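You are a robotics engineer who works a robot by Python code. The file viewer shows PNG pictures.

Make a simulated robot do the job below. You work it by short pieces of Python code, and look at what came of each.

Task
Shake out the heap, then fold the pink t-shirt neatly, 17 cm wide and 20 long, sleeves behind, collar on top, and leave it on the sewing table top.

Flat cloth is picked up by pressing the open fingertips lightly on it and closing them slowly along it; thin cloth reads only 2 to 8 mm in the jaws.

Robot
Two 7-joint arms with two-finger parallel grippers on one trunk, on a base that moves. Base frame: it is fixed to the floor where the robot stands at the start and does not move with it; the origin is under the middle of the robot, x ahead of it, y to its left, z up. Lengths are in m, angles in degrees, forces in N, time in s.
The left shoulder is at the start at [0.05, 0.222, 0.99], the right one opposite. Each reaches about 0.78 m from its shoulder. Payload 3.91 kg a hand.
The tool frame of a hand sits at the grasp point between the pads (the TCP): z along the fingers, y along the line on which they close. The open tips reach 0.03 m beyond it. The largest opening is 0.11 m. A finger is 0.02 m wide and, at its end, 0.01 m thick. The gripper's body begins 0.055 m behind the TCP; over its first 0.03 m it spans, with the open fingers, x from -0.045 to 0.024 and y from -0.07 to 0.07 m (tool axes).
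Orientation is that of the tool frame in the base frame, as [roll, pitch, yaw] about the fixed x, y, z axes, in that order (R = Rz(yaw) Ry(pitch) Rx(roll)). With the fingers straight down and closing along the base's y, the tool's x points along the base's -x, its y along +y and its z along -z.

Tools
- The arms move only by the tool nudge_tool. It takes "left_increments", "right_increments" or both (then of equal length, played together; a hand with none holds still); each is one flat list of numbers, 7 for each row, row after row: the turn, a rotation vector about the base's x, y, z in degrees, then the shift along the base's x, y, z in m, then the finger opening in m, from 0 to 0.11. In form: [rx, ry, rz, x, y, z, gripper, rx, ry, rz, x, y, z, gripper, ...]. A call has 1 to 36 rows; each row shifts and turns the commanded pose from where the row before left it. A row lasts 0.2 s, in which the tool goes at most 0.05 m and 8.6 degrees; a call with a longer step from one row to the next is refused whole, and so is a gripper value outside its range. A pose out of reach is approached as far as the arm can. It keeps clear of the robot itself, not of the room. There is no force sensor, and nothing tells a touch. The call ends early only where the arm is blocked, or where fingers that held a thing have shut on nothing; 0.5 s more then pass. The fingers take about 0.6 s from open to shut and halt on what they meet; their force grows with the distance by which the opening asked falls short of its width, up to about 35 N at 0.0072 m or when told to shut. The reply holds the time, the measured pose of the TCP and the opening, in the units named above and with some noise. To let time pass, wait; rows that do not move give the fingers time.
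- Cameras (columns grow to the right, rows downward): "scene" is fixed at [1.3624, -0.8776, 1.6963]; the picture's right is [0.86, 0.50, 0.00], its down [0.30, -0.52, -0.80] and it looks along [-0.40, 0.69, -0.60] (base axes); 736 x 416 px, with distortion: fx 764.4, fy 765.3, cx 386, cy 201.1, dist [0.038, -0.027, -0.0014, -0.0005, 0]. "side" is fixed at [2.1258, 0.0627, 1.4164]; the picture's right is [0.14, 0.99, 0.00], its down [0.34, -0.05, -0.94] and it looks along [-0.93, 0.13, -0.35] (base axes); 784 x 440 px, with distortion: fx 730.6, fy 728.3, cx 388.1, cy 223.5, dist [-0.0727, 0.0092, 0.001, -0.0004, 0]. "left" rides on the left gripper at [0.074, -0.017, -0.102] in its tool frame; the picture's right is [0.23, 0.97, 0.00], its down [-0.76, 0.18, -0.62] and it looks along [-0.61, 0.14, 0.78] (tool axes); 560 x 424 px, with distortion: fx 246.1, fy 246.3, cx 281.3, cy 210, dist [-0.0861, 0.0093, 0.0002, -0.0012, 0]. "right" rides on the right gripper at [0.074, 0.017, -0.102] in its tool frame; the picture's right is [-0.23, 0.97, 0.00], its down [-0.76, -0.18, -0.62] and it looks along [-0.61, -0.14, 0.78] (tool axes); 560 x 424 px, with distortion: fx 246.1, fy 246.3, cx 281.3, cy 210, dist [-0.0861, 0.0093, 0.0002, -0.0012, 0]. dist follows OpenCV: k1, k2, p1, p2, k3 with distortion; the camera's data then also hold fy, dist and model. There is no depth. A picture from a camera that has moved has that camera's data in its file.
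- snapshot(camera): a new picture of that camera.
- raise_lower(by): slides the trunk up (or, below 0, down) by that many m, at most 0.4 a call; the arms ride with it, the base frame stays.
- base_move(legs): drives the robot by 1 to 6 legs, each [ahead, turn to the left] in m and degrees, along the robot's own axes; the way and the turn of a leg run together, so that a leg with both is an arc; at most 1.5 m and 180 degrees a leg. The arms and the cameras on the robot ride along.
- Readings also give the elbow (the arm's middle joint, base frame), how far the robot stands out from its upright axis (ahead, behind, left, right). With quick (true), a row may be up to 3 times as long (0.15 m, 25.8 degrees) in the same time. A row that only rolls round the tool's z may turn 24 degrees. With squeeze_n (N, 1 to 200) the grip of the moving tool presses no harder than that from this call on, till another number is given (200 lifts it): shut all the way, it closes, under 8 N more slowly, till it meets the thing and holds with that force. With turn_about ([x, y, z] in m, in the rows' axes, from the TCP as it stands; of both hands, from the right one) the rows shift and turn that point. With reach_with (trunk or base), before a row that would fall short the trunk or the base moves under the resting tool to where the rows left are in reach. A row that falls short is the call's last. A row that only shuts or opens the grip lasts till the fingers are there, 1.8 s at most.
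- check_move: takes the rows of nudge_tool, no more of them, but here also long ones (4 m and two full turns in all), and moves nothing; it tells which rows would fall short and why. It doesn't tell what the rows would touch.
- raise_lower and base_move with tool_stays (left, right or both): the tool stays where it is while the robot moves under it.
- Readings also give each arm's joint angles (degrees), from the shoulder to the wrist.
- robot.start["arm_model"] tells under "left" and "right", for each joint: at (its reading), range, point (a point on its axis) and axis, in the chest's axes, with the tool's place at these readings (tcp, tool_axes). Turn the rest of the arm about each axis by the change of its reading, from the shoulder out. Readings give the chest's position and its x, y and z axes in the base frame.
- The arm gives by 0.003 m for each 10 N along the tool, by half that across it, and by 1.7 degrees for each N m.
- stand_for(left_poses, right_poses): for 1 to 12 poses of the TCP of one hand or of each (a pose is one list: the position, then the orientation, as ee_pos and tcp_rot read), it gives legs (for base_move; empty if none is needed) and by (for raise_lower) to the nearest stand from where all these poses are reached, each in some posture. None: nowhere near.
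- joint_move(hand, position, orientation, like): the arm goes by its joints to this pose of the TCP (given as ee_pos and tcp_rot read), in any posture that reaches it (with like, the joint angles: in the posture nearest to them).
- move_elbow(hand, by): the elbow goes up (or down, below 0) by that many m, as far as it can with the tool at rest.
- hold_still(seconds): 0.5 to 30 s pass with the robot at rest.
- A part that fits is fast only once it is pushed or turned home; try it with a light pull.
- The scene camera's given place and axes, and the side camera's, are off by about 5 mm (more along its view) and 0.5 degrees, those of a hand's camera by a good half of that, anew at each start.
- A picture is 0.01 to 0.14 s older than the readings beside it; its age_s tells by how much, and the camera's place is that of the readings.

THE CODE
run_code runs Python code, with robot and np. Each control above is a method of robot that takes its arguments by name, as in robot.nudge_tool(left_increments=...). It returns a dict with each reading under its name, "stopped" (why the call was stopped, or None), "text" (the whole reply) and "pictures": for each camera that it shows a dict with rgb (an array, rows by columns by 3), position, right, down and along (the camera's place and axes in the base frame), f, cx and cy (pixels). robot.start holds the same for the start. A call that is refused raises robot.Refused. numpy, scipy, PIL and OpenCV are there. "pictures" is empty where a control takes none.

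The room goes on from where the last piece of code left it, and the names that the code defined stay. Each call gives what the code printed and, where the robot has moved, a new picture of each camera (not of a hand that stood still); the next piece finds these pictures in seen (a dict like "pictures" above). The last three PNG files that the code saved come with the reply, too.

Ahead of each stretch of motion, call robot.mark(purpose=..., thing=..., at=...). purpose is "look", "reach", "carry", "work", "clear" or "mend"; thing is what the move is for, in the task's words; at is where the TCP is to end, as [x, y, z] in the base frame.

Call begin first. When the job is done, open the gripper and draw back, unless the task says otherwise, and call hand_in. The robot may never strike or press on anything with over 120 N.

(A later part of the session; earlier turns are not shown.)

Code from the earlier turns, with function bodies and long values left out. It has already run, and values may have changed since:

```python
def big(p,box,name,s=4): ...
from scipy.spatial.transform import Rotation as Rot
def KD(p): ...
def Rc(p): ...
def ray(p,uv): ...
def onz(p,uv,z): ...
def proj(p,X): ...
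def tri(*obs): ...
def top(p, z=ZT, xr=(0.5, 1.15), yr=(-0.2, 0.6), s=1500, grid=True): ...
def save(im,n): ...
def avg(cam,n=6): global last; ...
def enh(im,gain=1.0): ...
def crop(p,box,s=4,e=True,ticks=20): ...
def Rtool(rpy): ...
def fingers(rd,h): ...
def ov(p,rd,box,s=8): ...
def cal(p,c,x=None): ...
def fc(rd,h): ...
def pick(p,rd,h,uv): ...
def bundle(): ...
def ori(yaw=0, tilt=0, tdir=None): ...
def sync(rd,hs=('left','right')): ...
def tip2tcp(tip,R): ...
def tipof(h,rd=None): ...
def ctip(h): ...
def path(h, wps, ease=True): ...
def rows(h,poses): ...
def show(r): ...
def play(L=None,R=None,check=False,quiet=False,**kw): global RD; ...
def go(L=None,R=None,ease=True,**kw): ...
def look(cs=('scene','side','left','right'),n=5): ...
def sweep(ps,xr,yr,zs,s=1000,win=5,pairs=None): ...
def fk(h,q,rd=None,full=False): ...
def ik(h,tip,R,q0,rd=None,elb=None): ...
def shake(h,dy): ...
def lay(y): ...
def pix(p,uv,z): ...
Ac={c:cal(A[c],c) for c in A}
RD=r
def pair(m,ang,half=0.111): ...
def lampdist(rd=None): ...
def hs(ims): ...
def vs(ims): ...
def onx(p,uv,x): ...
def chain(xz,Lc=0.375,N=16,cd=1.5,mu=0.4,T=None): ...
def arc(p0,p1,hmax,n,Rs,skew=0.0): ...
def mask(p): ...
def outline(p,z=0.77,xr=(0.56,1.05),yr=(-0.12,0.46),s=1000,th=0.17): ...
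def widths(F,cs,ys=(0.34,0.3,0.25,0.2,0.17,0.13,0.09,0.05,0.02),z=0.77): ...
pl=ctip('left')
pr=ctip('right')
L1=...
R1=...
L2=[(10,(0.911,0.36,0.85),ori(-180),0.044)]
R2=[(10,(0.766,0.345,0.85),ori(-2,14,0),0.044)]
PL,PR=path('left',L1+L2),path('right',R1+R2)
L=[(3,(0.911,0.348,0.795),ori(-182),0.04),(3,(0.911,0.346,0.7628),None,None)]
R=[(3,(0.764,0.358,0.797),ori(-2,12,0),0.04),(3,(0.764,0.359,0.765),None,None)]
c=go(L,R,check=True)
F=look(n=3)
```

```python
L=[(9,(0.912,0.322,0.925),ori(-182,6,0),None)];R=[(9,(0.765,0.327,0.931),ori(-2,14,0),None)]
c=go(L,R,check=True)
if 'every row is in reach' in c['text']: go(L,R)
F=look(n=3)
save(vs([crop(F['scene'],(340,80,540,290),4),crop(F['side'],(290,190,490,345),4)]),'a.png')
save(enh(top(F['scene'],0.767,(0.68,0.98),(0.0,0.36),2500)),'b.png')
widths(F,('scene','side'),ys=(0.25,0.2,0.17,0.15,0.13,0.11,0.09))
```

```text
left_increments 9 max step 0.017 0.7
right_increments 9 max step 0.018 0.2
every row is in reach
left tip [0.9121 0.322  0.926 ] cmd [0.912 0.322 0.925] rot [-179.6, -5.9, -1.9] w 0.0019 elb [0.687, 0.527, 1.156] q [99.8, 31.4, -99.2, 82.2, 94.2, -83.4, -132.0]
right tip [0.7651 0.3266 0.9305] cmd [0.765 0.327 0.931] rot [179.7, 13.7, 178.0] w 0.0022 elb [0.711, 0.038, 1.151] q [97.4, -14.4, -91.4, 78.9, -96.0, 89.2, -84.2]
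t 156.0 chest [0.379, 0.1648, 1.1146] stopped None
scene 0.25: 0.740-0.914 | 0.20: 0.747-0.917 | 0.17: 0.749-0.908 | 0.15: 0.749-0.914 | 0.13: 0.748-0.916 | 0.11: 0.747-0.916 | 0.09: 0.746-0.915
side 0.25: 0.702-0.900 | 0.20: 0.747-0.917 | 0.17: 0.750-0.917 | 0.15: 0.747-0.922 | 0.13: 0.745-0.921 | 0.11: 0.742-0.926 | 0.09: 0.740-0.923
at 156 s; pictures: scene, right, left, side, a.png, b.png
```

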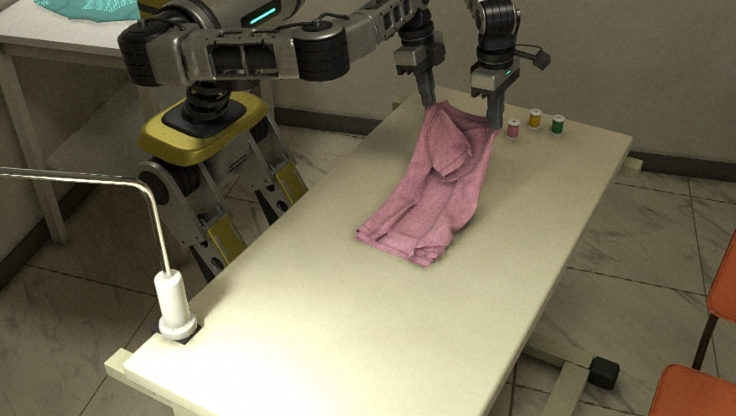

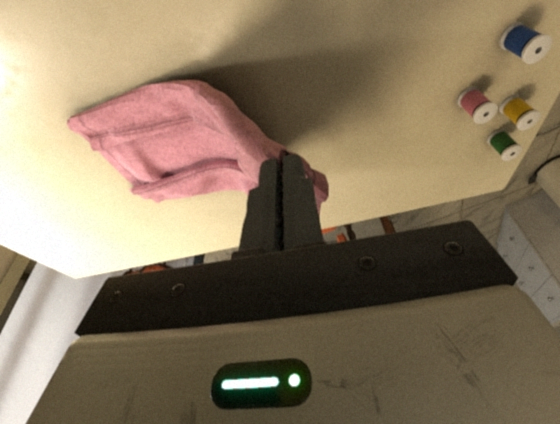

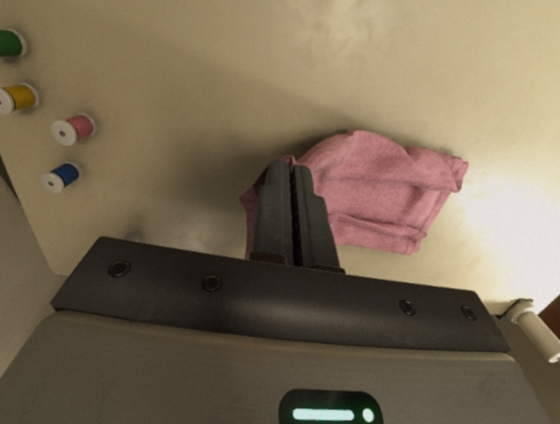

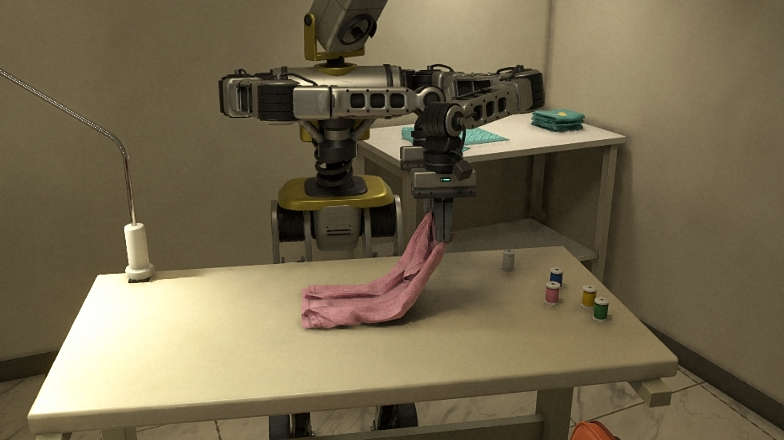

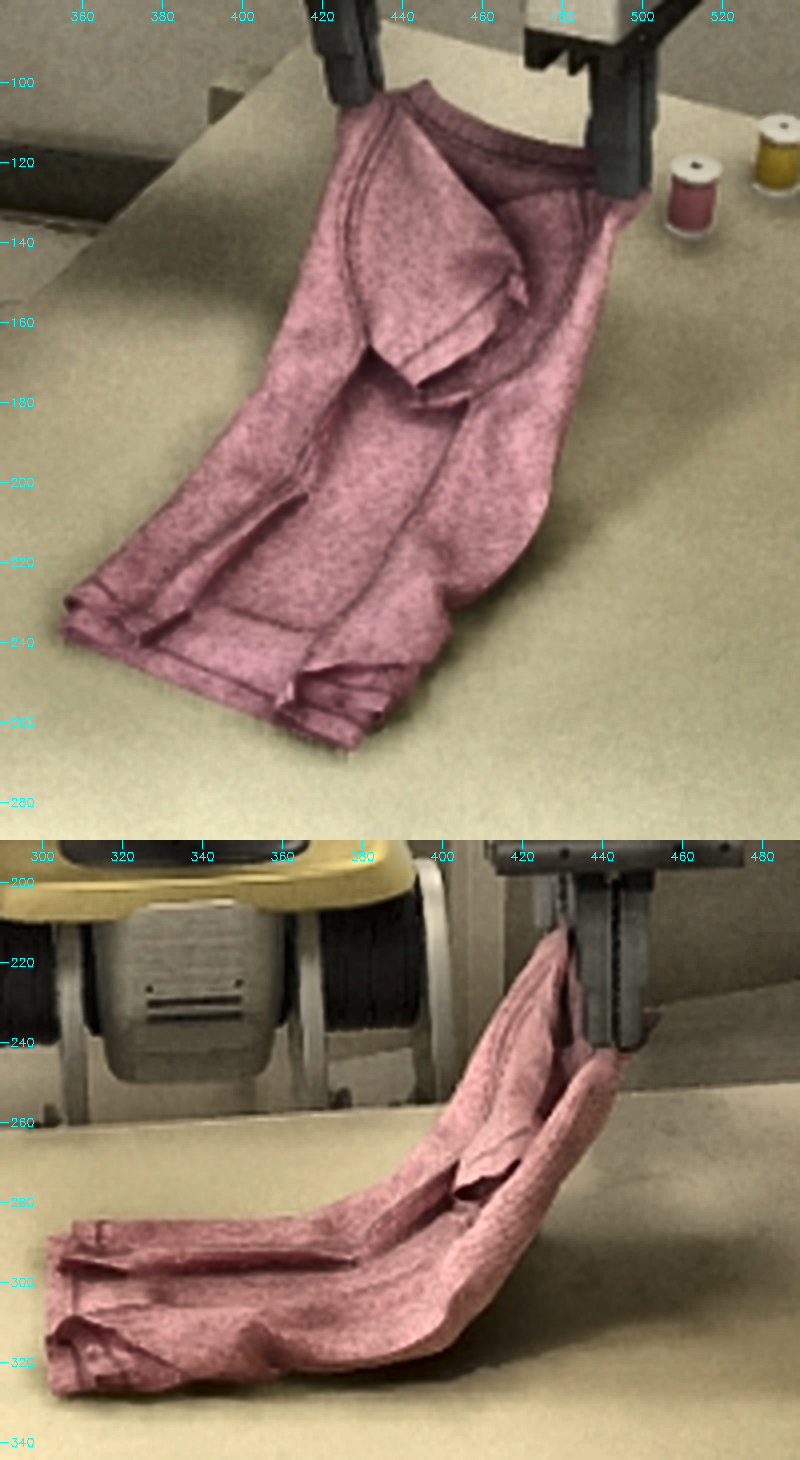

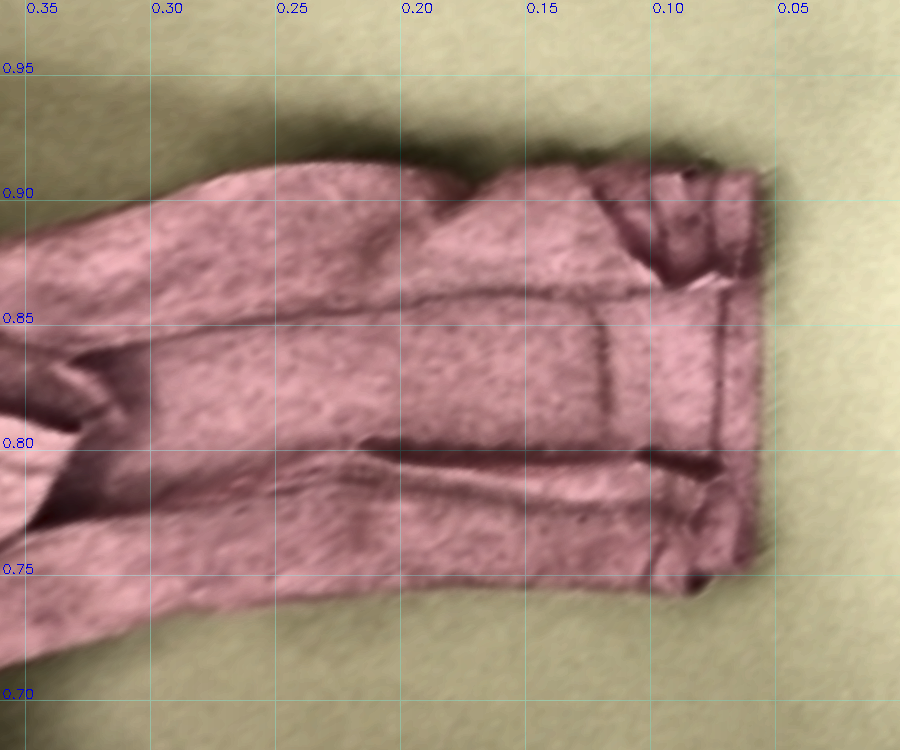

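```python
def both(h,x0,x1,dy,dz,Rs):
    W=[(3,0.357,0.926),(4,0.275,0.926),(4,0.19,0.888),(3,0.14,0.838),(3,0.113,0.802),(2,0.103,0.788)]
    o=[]
    for i,(n,y,z) in enumerate(W):
        f=[0,0.25,0.6,0.85,1,1][i]; o.append((n,(x0+(x1-x0)*f,y+dy[i],z+dz[i]),Rs[i],None))
    return o
def oo(yaw,tx,ty): return Rot.from_euler('x',ty,degrees=True)*ori(yaw,tx,0)   # tx: fingers lean to +x, ty: to +y
L=both('left',0.910,0.904,[0]*6,[0]*6,[oo(-181,6,3),oo(-181,8,6),oo(-180,11,10),oo(-180,13,13),oo(-180,14,15),oo(-180,14,15)])
R=both('right',0.764,0.758,[0.005,0.001,-0.005,-0.008,-0.01,-0.01],[0.005,0.009,0.007,0.004,0.001,0],[oo(-1,14,3),oo(-1,14,6),oo(0,14,10),oo(0,14,13),oo(0,14,15),oo(0,14,15)])
print(oo(0,14,15).apply([0,0,1]).round(2))
c=go(L,R,check=True)
if 'every row is in reach' in c['text']: go(L,R)
print(lampdist())
F=look(n=3)
save(vs([crop(F['scene'],(340,150,510,280),6),crop(F['side'],(280,250,450,345),6)]),'a.png')
save(hs([enh(top(F[c],0.778,(0.70,0.96),(0.02,0.32),2200)) for c in ('scene','left','right')]),'b.png')
```

```text
[ 0.24  0.25 -0.94]
left_increments 19 max step 0.025 1.2
right_increments 19 max step 0.026 1.0
every row is in reach
left tip [0.904  0.103  0.7887] cmd [0.904 0.103 0.788] rot [-164.7, -13.7, -3.6] w 0.0019 elb [0.705, 0.282, 1.079] q [84.6, -17.5, -110.7, 46.4, 79.7, -80.2, -114.1]
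right tip [0.7595 0.0985 0.7881] cmd [0.758 0.093 0.788] rot [164.7, 13.6, 177.1] w 0.0019 elb [0.662, -0.239, 1.059] q [78.1, 41.7, -102.3, 123.6, -123.4, 62.7, -88.8]
t 161.0 chest [0.3825, 0.1684, 1.1119] stopped None
0.068
at 161 s; pictures: scene, right, left, side, a.png, b.png
```

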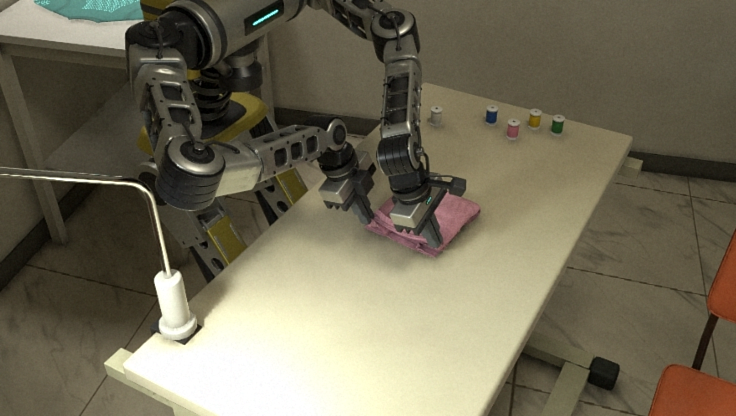

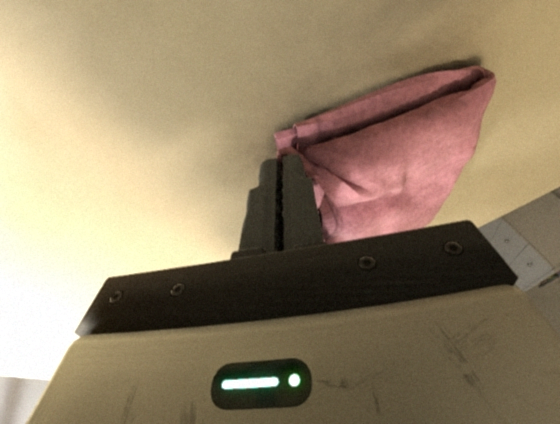

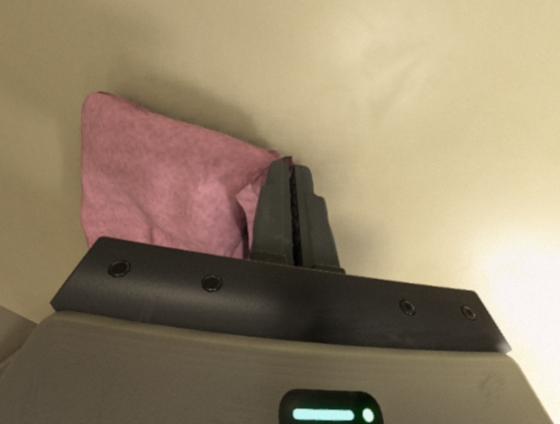

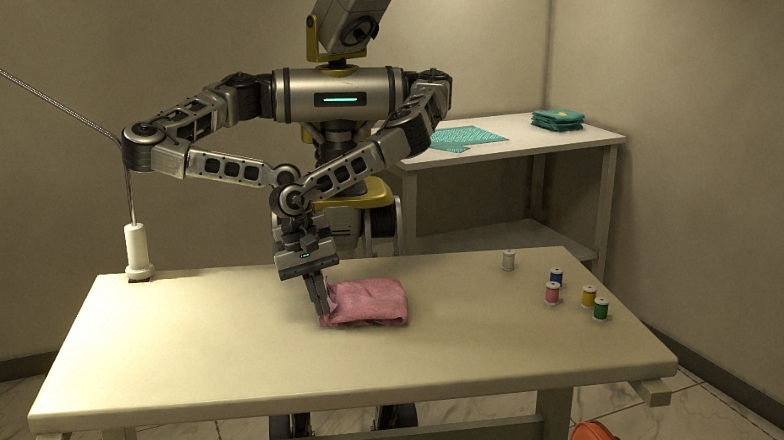

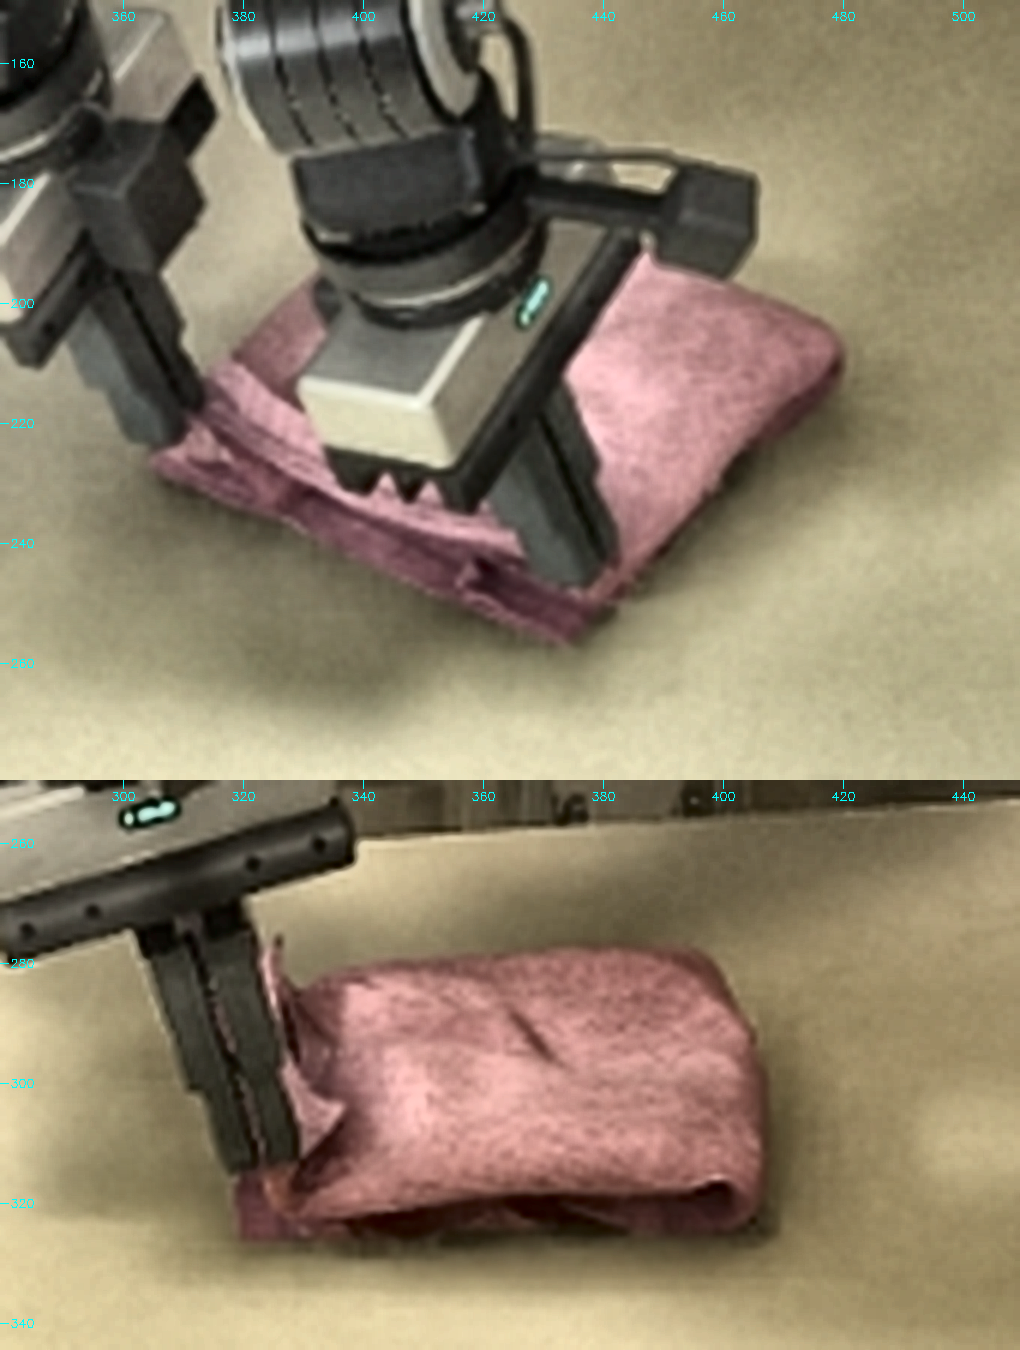

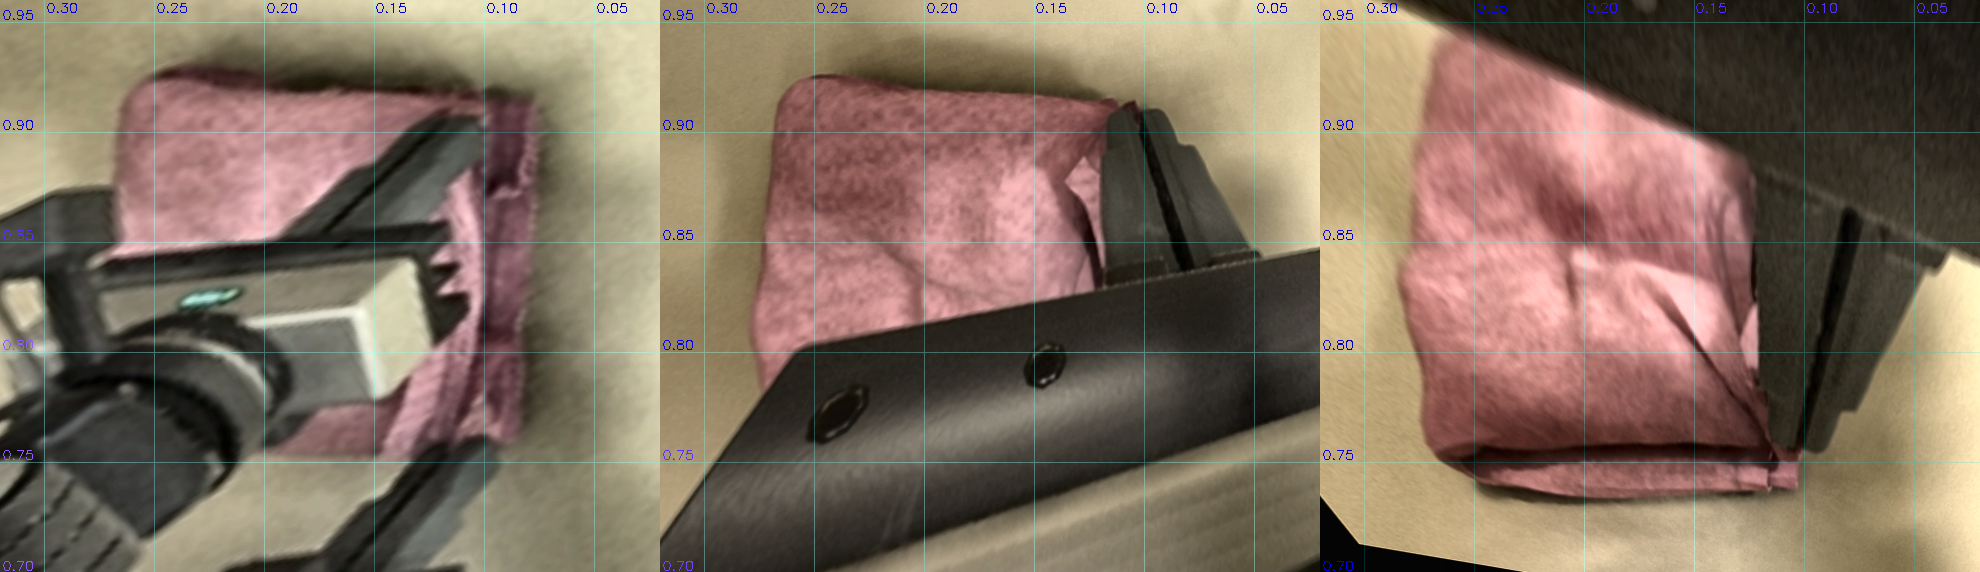

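```python
robot.mark(purpose="mend",thing="right elbow off the lamp, keeping hold of the pink t-shirt",at=[0.755,0.096,0.817])
go([(3,None,oo(-180,8,0),None)],[(3,ctip('right')+[0,0.003,0],oo(0,10,-3),None)])
print(lampdist(),RD['robot x, y, heading'])
F=look(n=4)
save(hs([crop(Ac['scene'],(0,150,220,360),4,False),crop(F['scene'],(0,150,220,360),4,False)]),'a.png')
save(hs([crop(Ac['side'],(0,50,180,300),3,False),crop(F['side'],(0,50,180,300),3,False)]),'b.png')
```

```text
left tip [0.9032 0.1026 0.7882] cmd [0.904 0.103 0.788] rot [-179.9, -8.1, 0.2] w 0.0019 elb [0.719, 0.337, 1.073] q [83.3, -6.3, -102.7, 54.5, 84.0, -72.8, -116.8]
right tip [0.7577 0.0958 0.7877] cmd [0.758 0.096 0.788] rot [-177.0, 9.8, -179.2] w 0.0019 elb [0.702, -0.173, 1.072] q [82.6, 27.1, -103.8, 114.7, -113.4, 80.4, -88.3]
t 162.9 chest [0.3791, 0.1647, 1.1119] stopped None
0.138 [0.3797, 0.1667, 0.4]
at 163 s; pictures: scene, right, left, side, a.png, b.png
```

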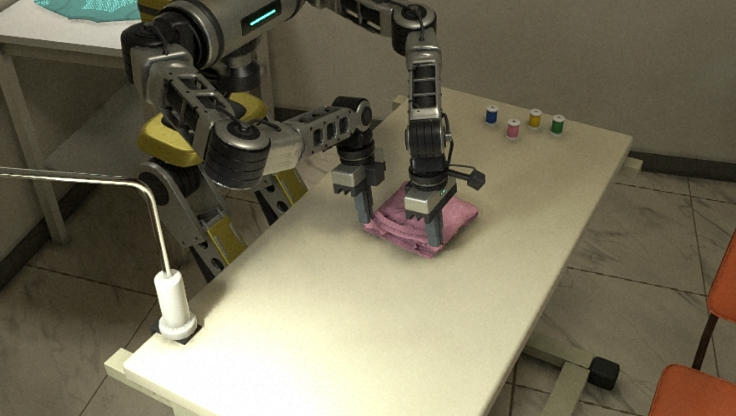

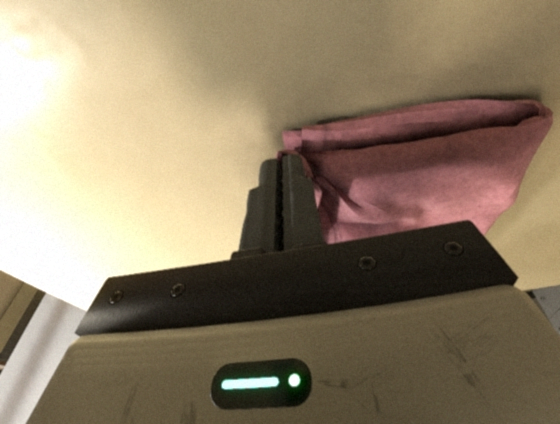

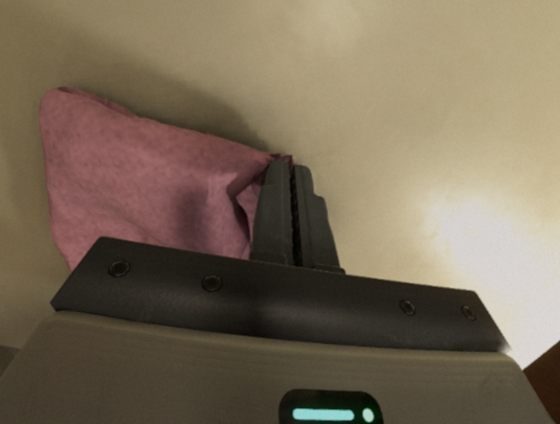

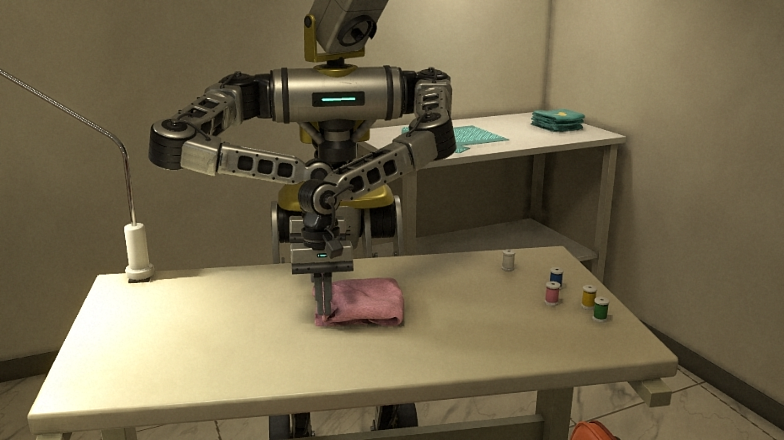

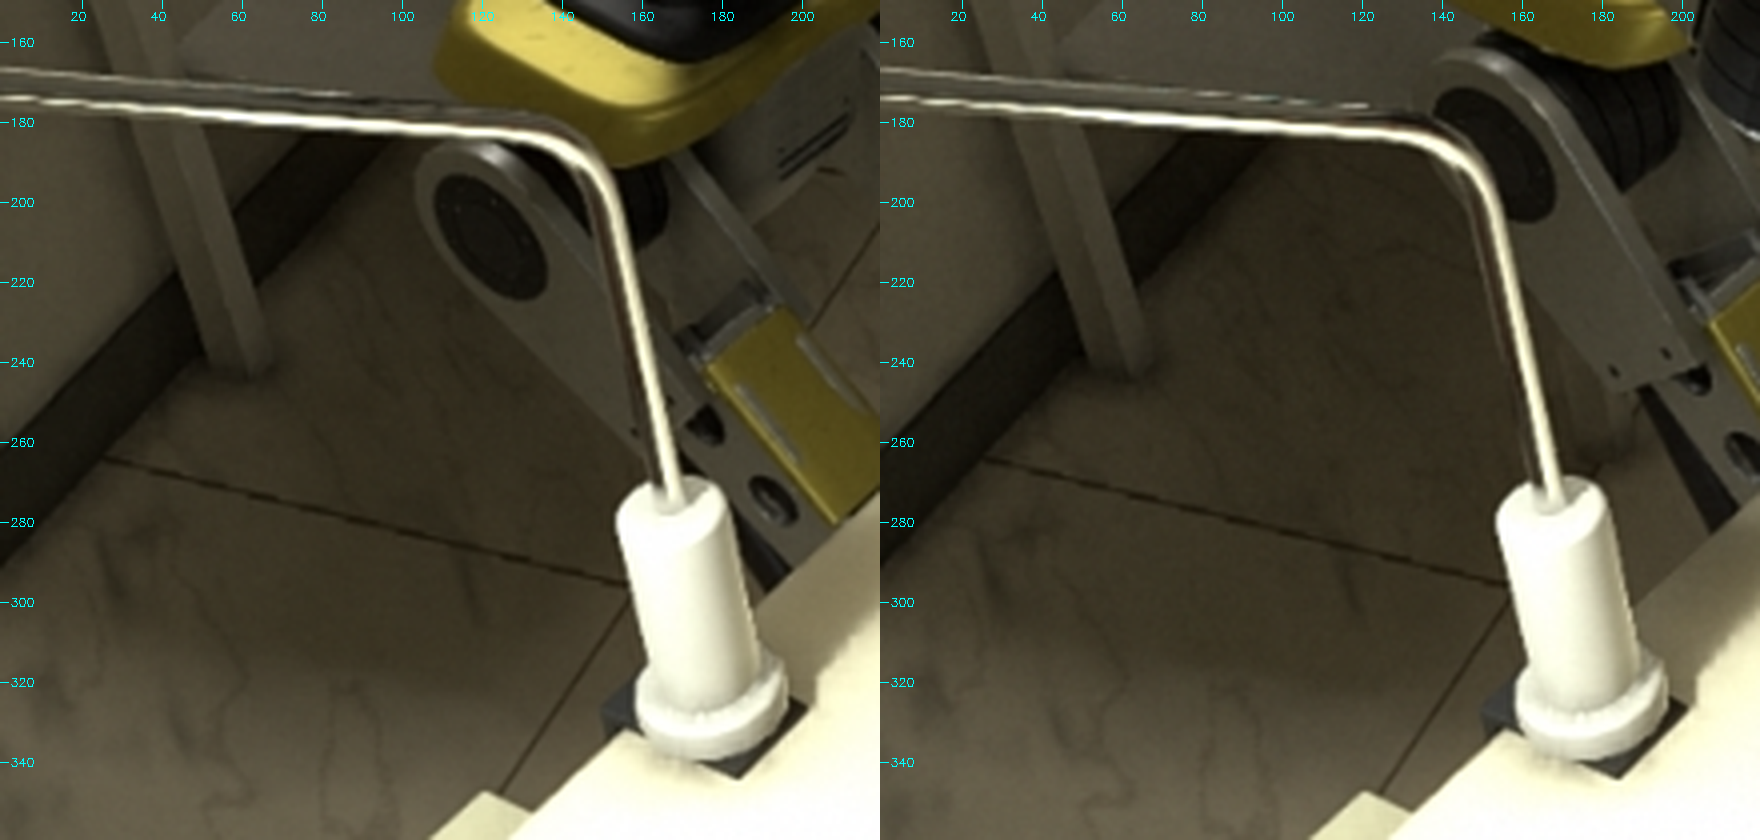

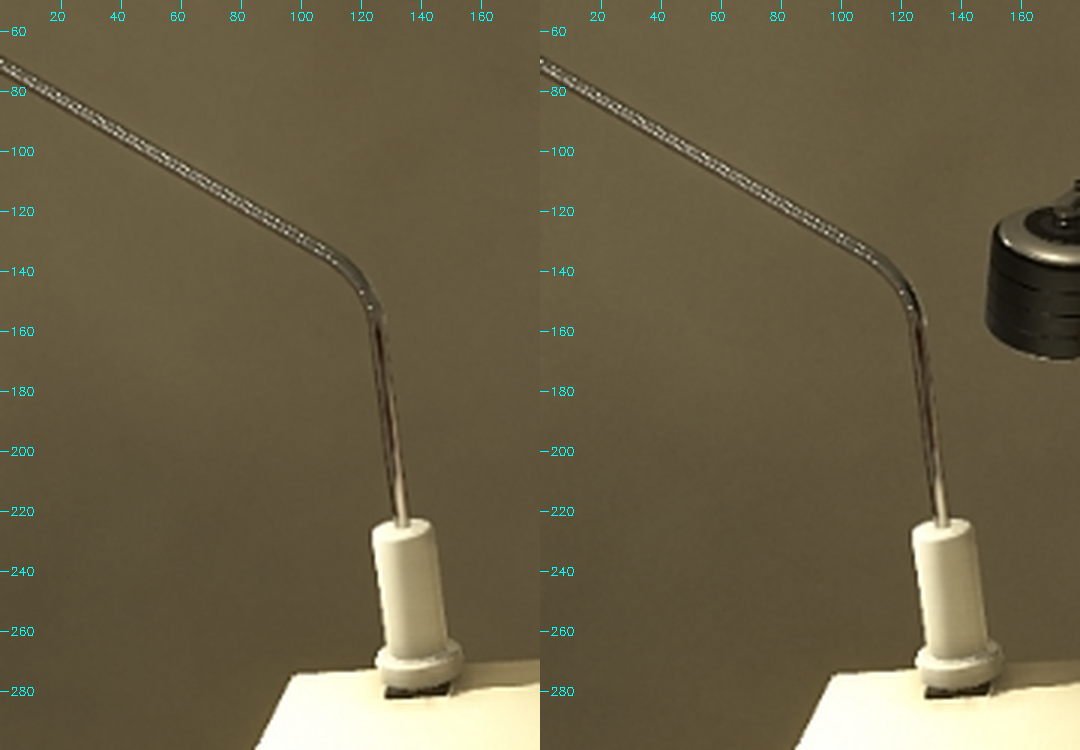

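```python
save(vs([crop(F['scene'],(340,160,500,270),7,True,10),crop(F['side'],(285,255,445,340),7,True,10)]),'a.png')
save(hs([enh(top(F[c],0.776,(0.70,0.96),(0.02,0.32),2200)) for c in ('scene','left','right')]),'b.png')
save(hs([crop(F['right'],(230,80,560,260),3),crop(F['left'],(30,70,360,280),3)]),'c.png')
print('hem near',tri((F['right'],(282,131)),(F['scene'],(361,228))))
print('hem far',tri((F['side'],(315,326)),(F['scene'],(431,259))))
print('fold far',tri((F['side'],(404,318)),(F['scene'],(479,211)),(F['left'],(44,95))))
print('fold near',onz(F['right'],(552,112),0.776))
```

```text
hem near (array([0.7447, 0.0996, 0.7602]), [array([-1.3, -0.9]), array([ 0.5, -0.2])])
hem far (array([0.9039, 0.086 , 0.7619]), [array([-0.1,  0.1]), array([-0. , -0.1])])
fold far (array([0.9215, 0.2512, 0.7752]), [array([0. , 0.7]), array([-1.1, -1.7]), array([ 2.6, -4.2])])
fold near [0.75213206 0.26217244 0.776     ]
at 163 s; pictures: a.png, b.png, c.png
```

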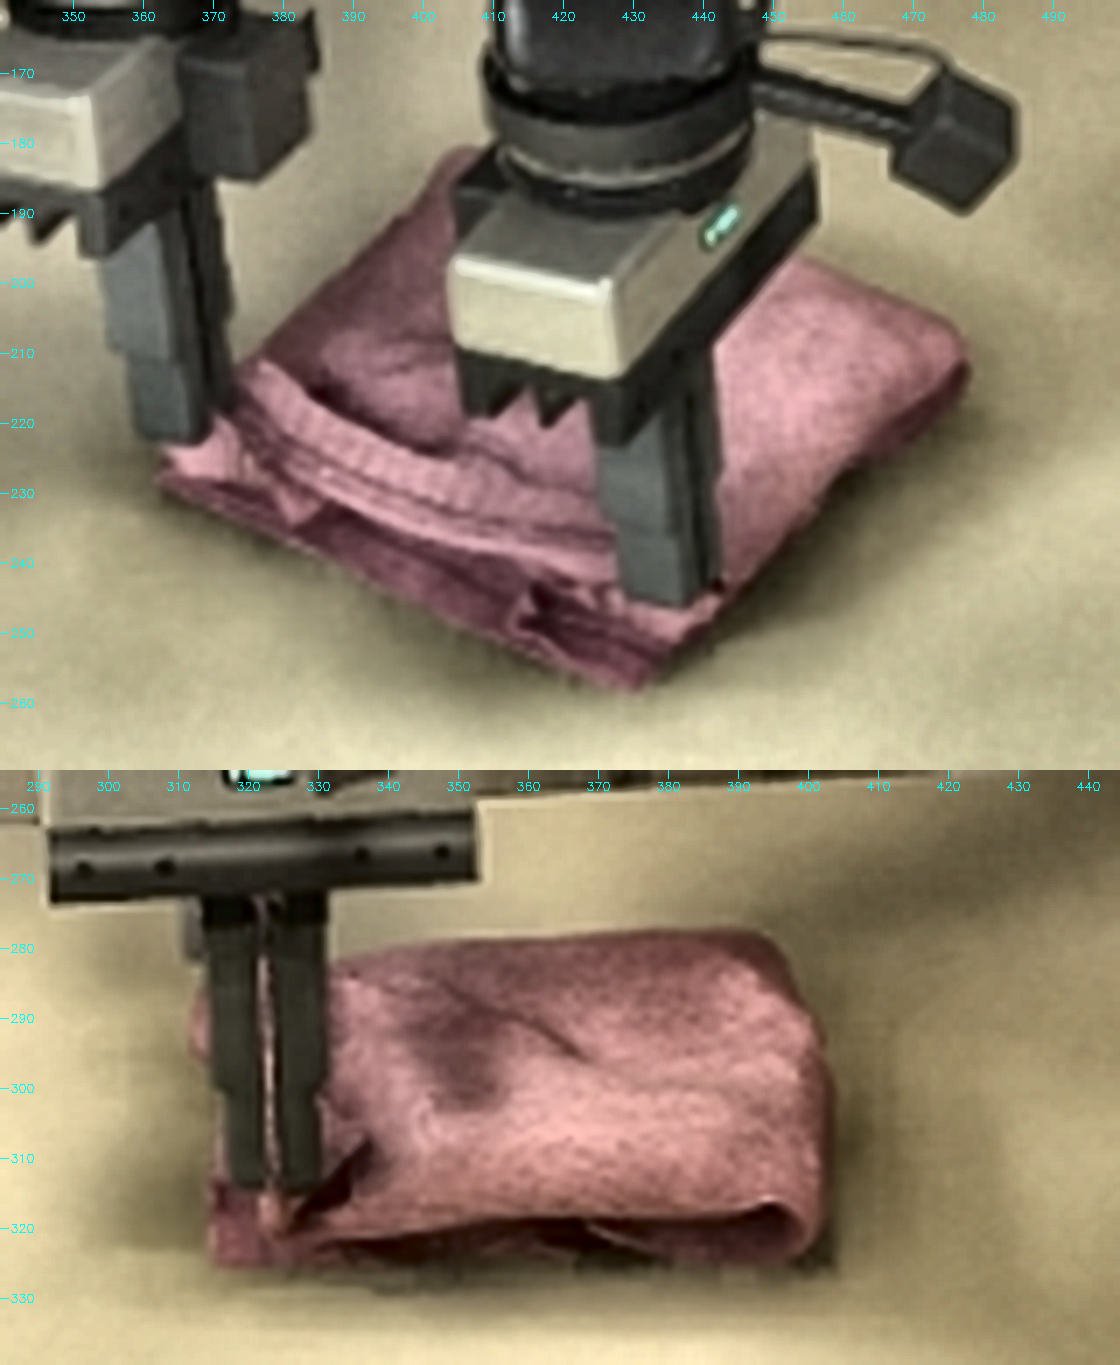

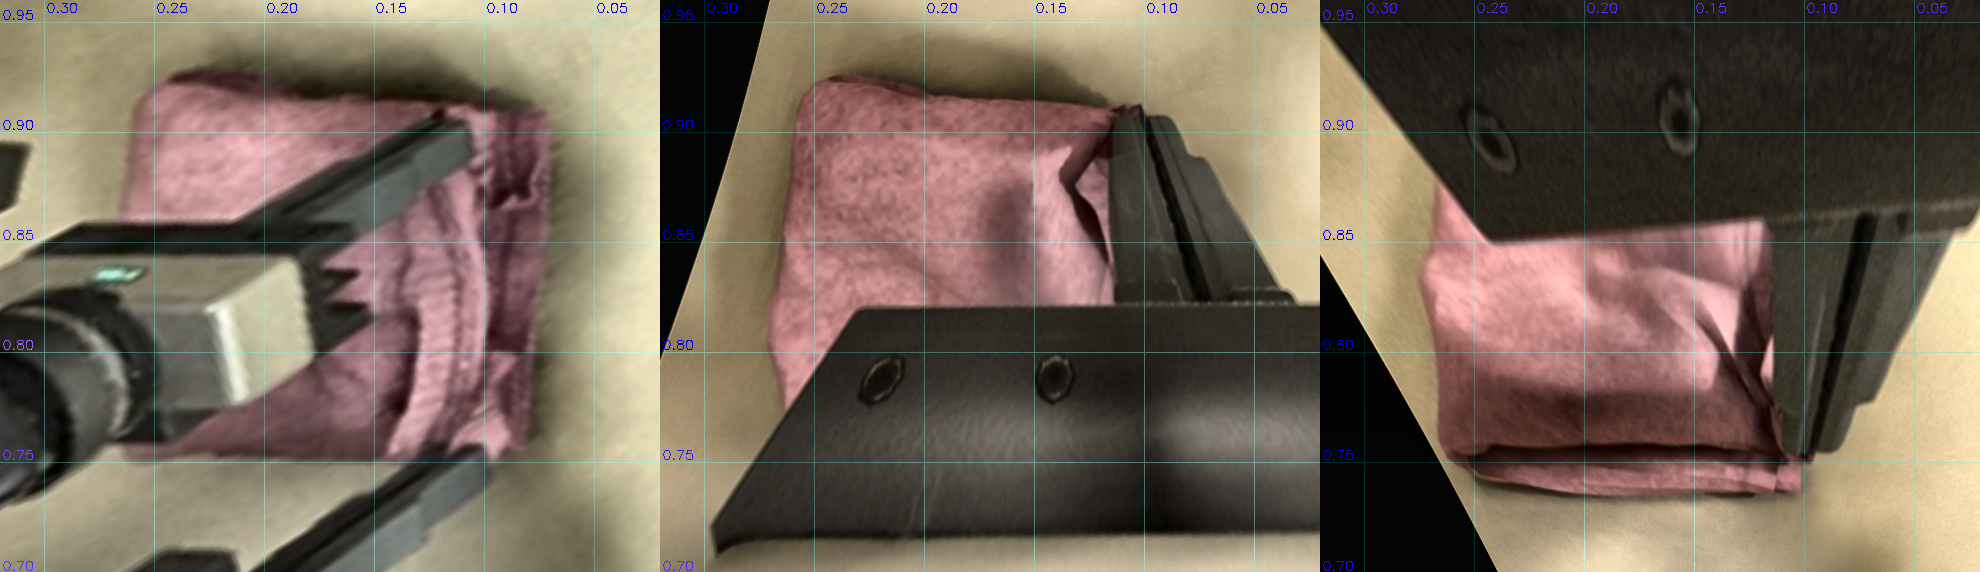

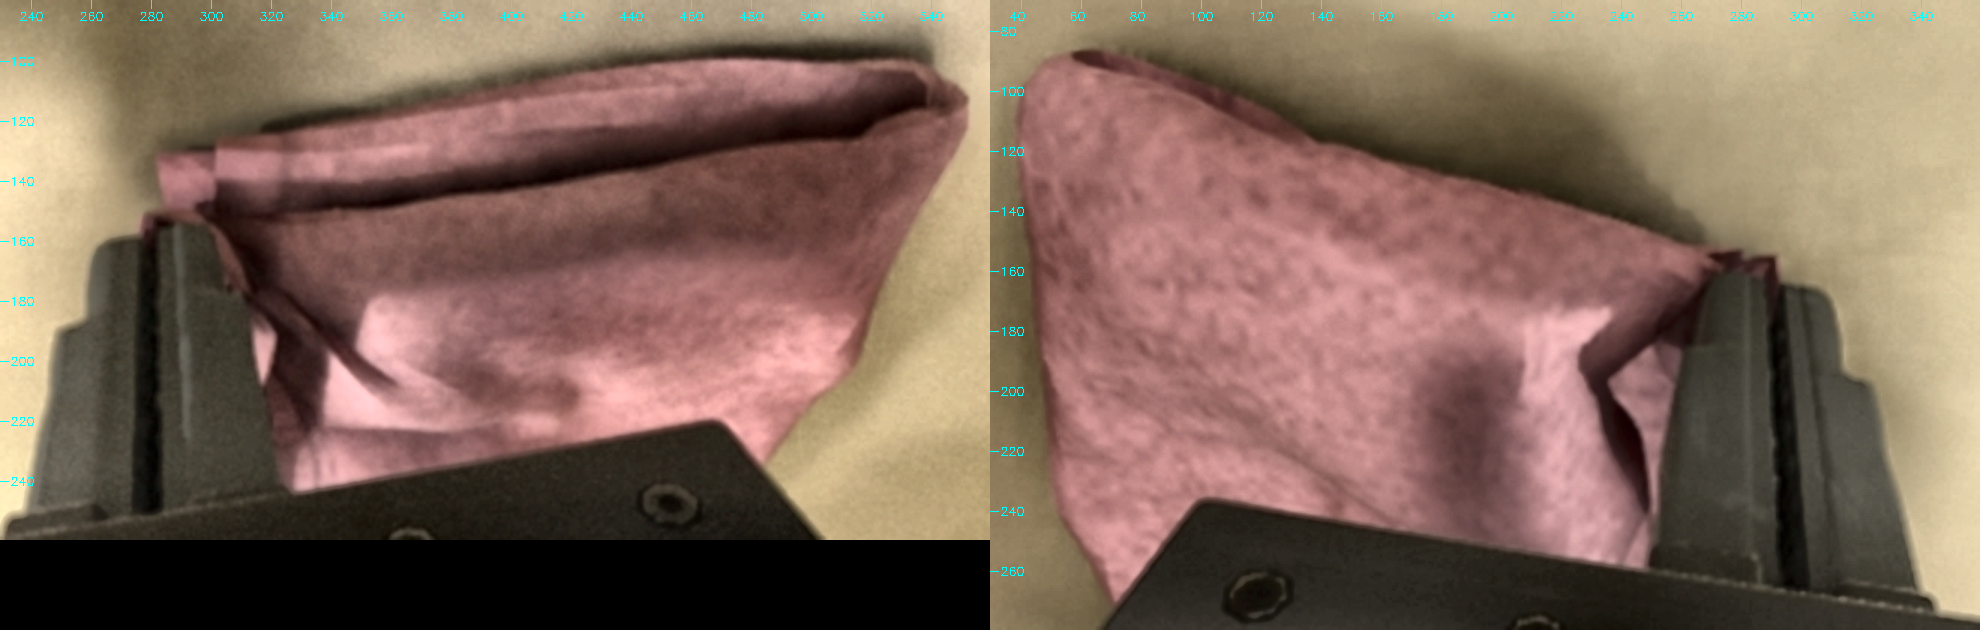

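```python
robot.mark(purpose="clear",thing="pink t-shirt",at=[0.88,0.15,0.88])
pl=ctip('left');pr=ctip('right')
L=[(3,pl+[0,-0.009,0],None,0.02),(1,None,None,None),(3,pl+[0,-0.016,0.05],None,None),(4,(0.895,0.16,0.855),None,None)]
R=[(3,pr+[0,-0.009,0],None,0.02),(1,None,None,None),(3,pr+[0,-0.014,0.05],oo(0,10,-6),None),(4,(0.765,0.16,0.855),None,None)]
c=go(L,R,check=True)
if 'every row is in reach' in c['text']: go(L,R)
print(lampdist())
F=look(n=4)
save(vs([crop(F['scene'],(340,160,500,280),7,True,10),crop(F['side'],(275,255,435,340),7,True,10)]),'a.png')
save(hs([enh(top(F[c],0.776,(0.70,0.96),(0.02,0.32),2200)) for c in ('scene','left','right')]),'b.png')
```

```text
left_increments 11 max step 0.023 0.0
right_increments 11 max step 0.024 1.0
every row is in reach
left tip [0.8946 0.1608 0.8546] cmd [0.895 0.16  0.855] rot [-179.9, -8.1, 0.3] w 0.02 elb [0.725, 0.409, 1.12] q [91.8, 7.5, -101.0, 73.4, 87.2, -76.9, -113.3]
right tip [0.764  0.1602 0.854 ] cmd [0.765 0.16  0.855] rot [-173.8, 9.6, -178.7] w 0.02 elb [0.725, -0.104, 1.106] q [88.8, 13.2, -97.3, 106.1, -102.5, 89.7, -86.6]
t 165.9 chest [0.379, 0.1649, 1.1146] stopped None
0.206
at 166 s; pictures: scene, right, left, side, a.png, b.png
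```

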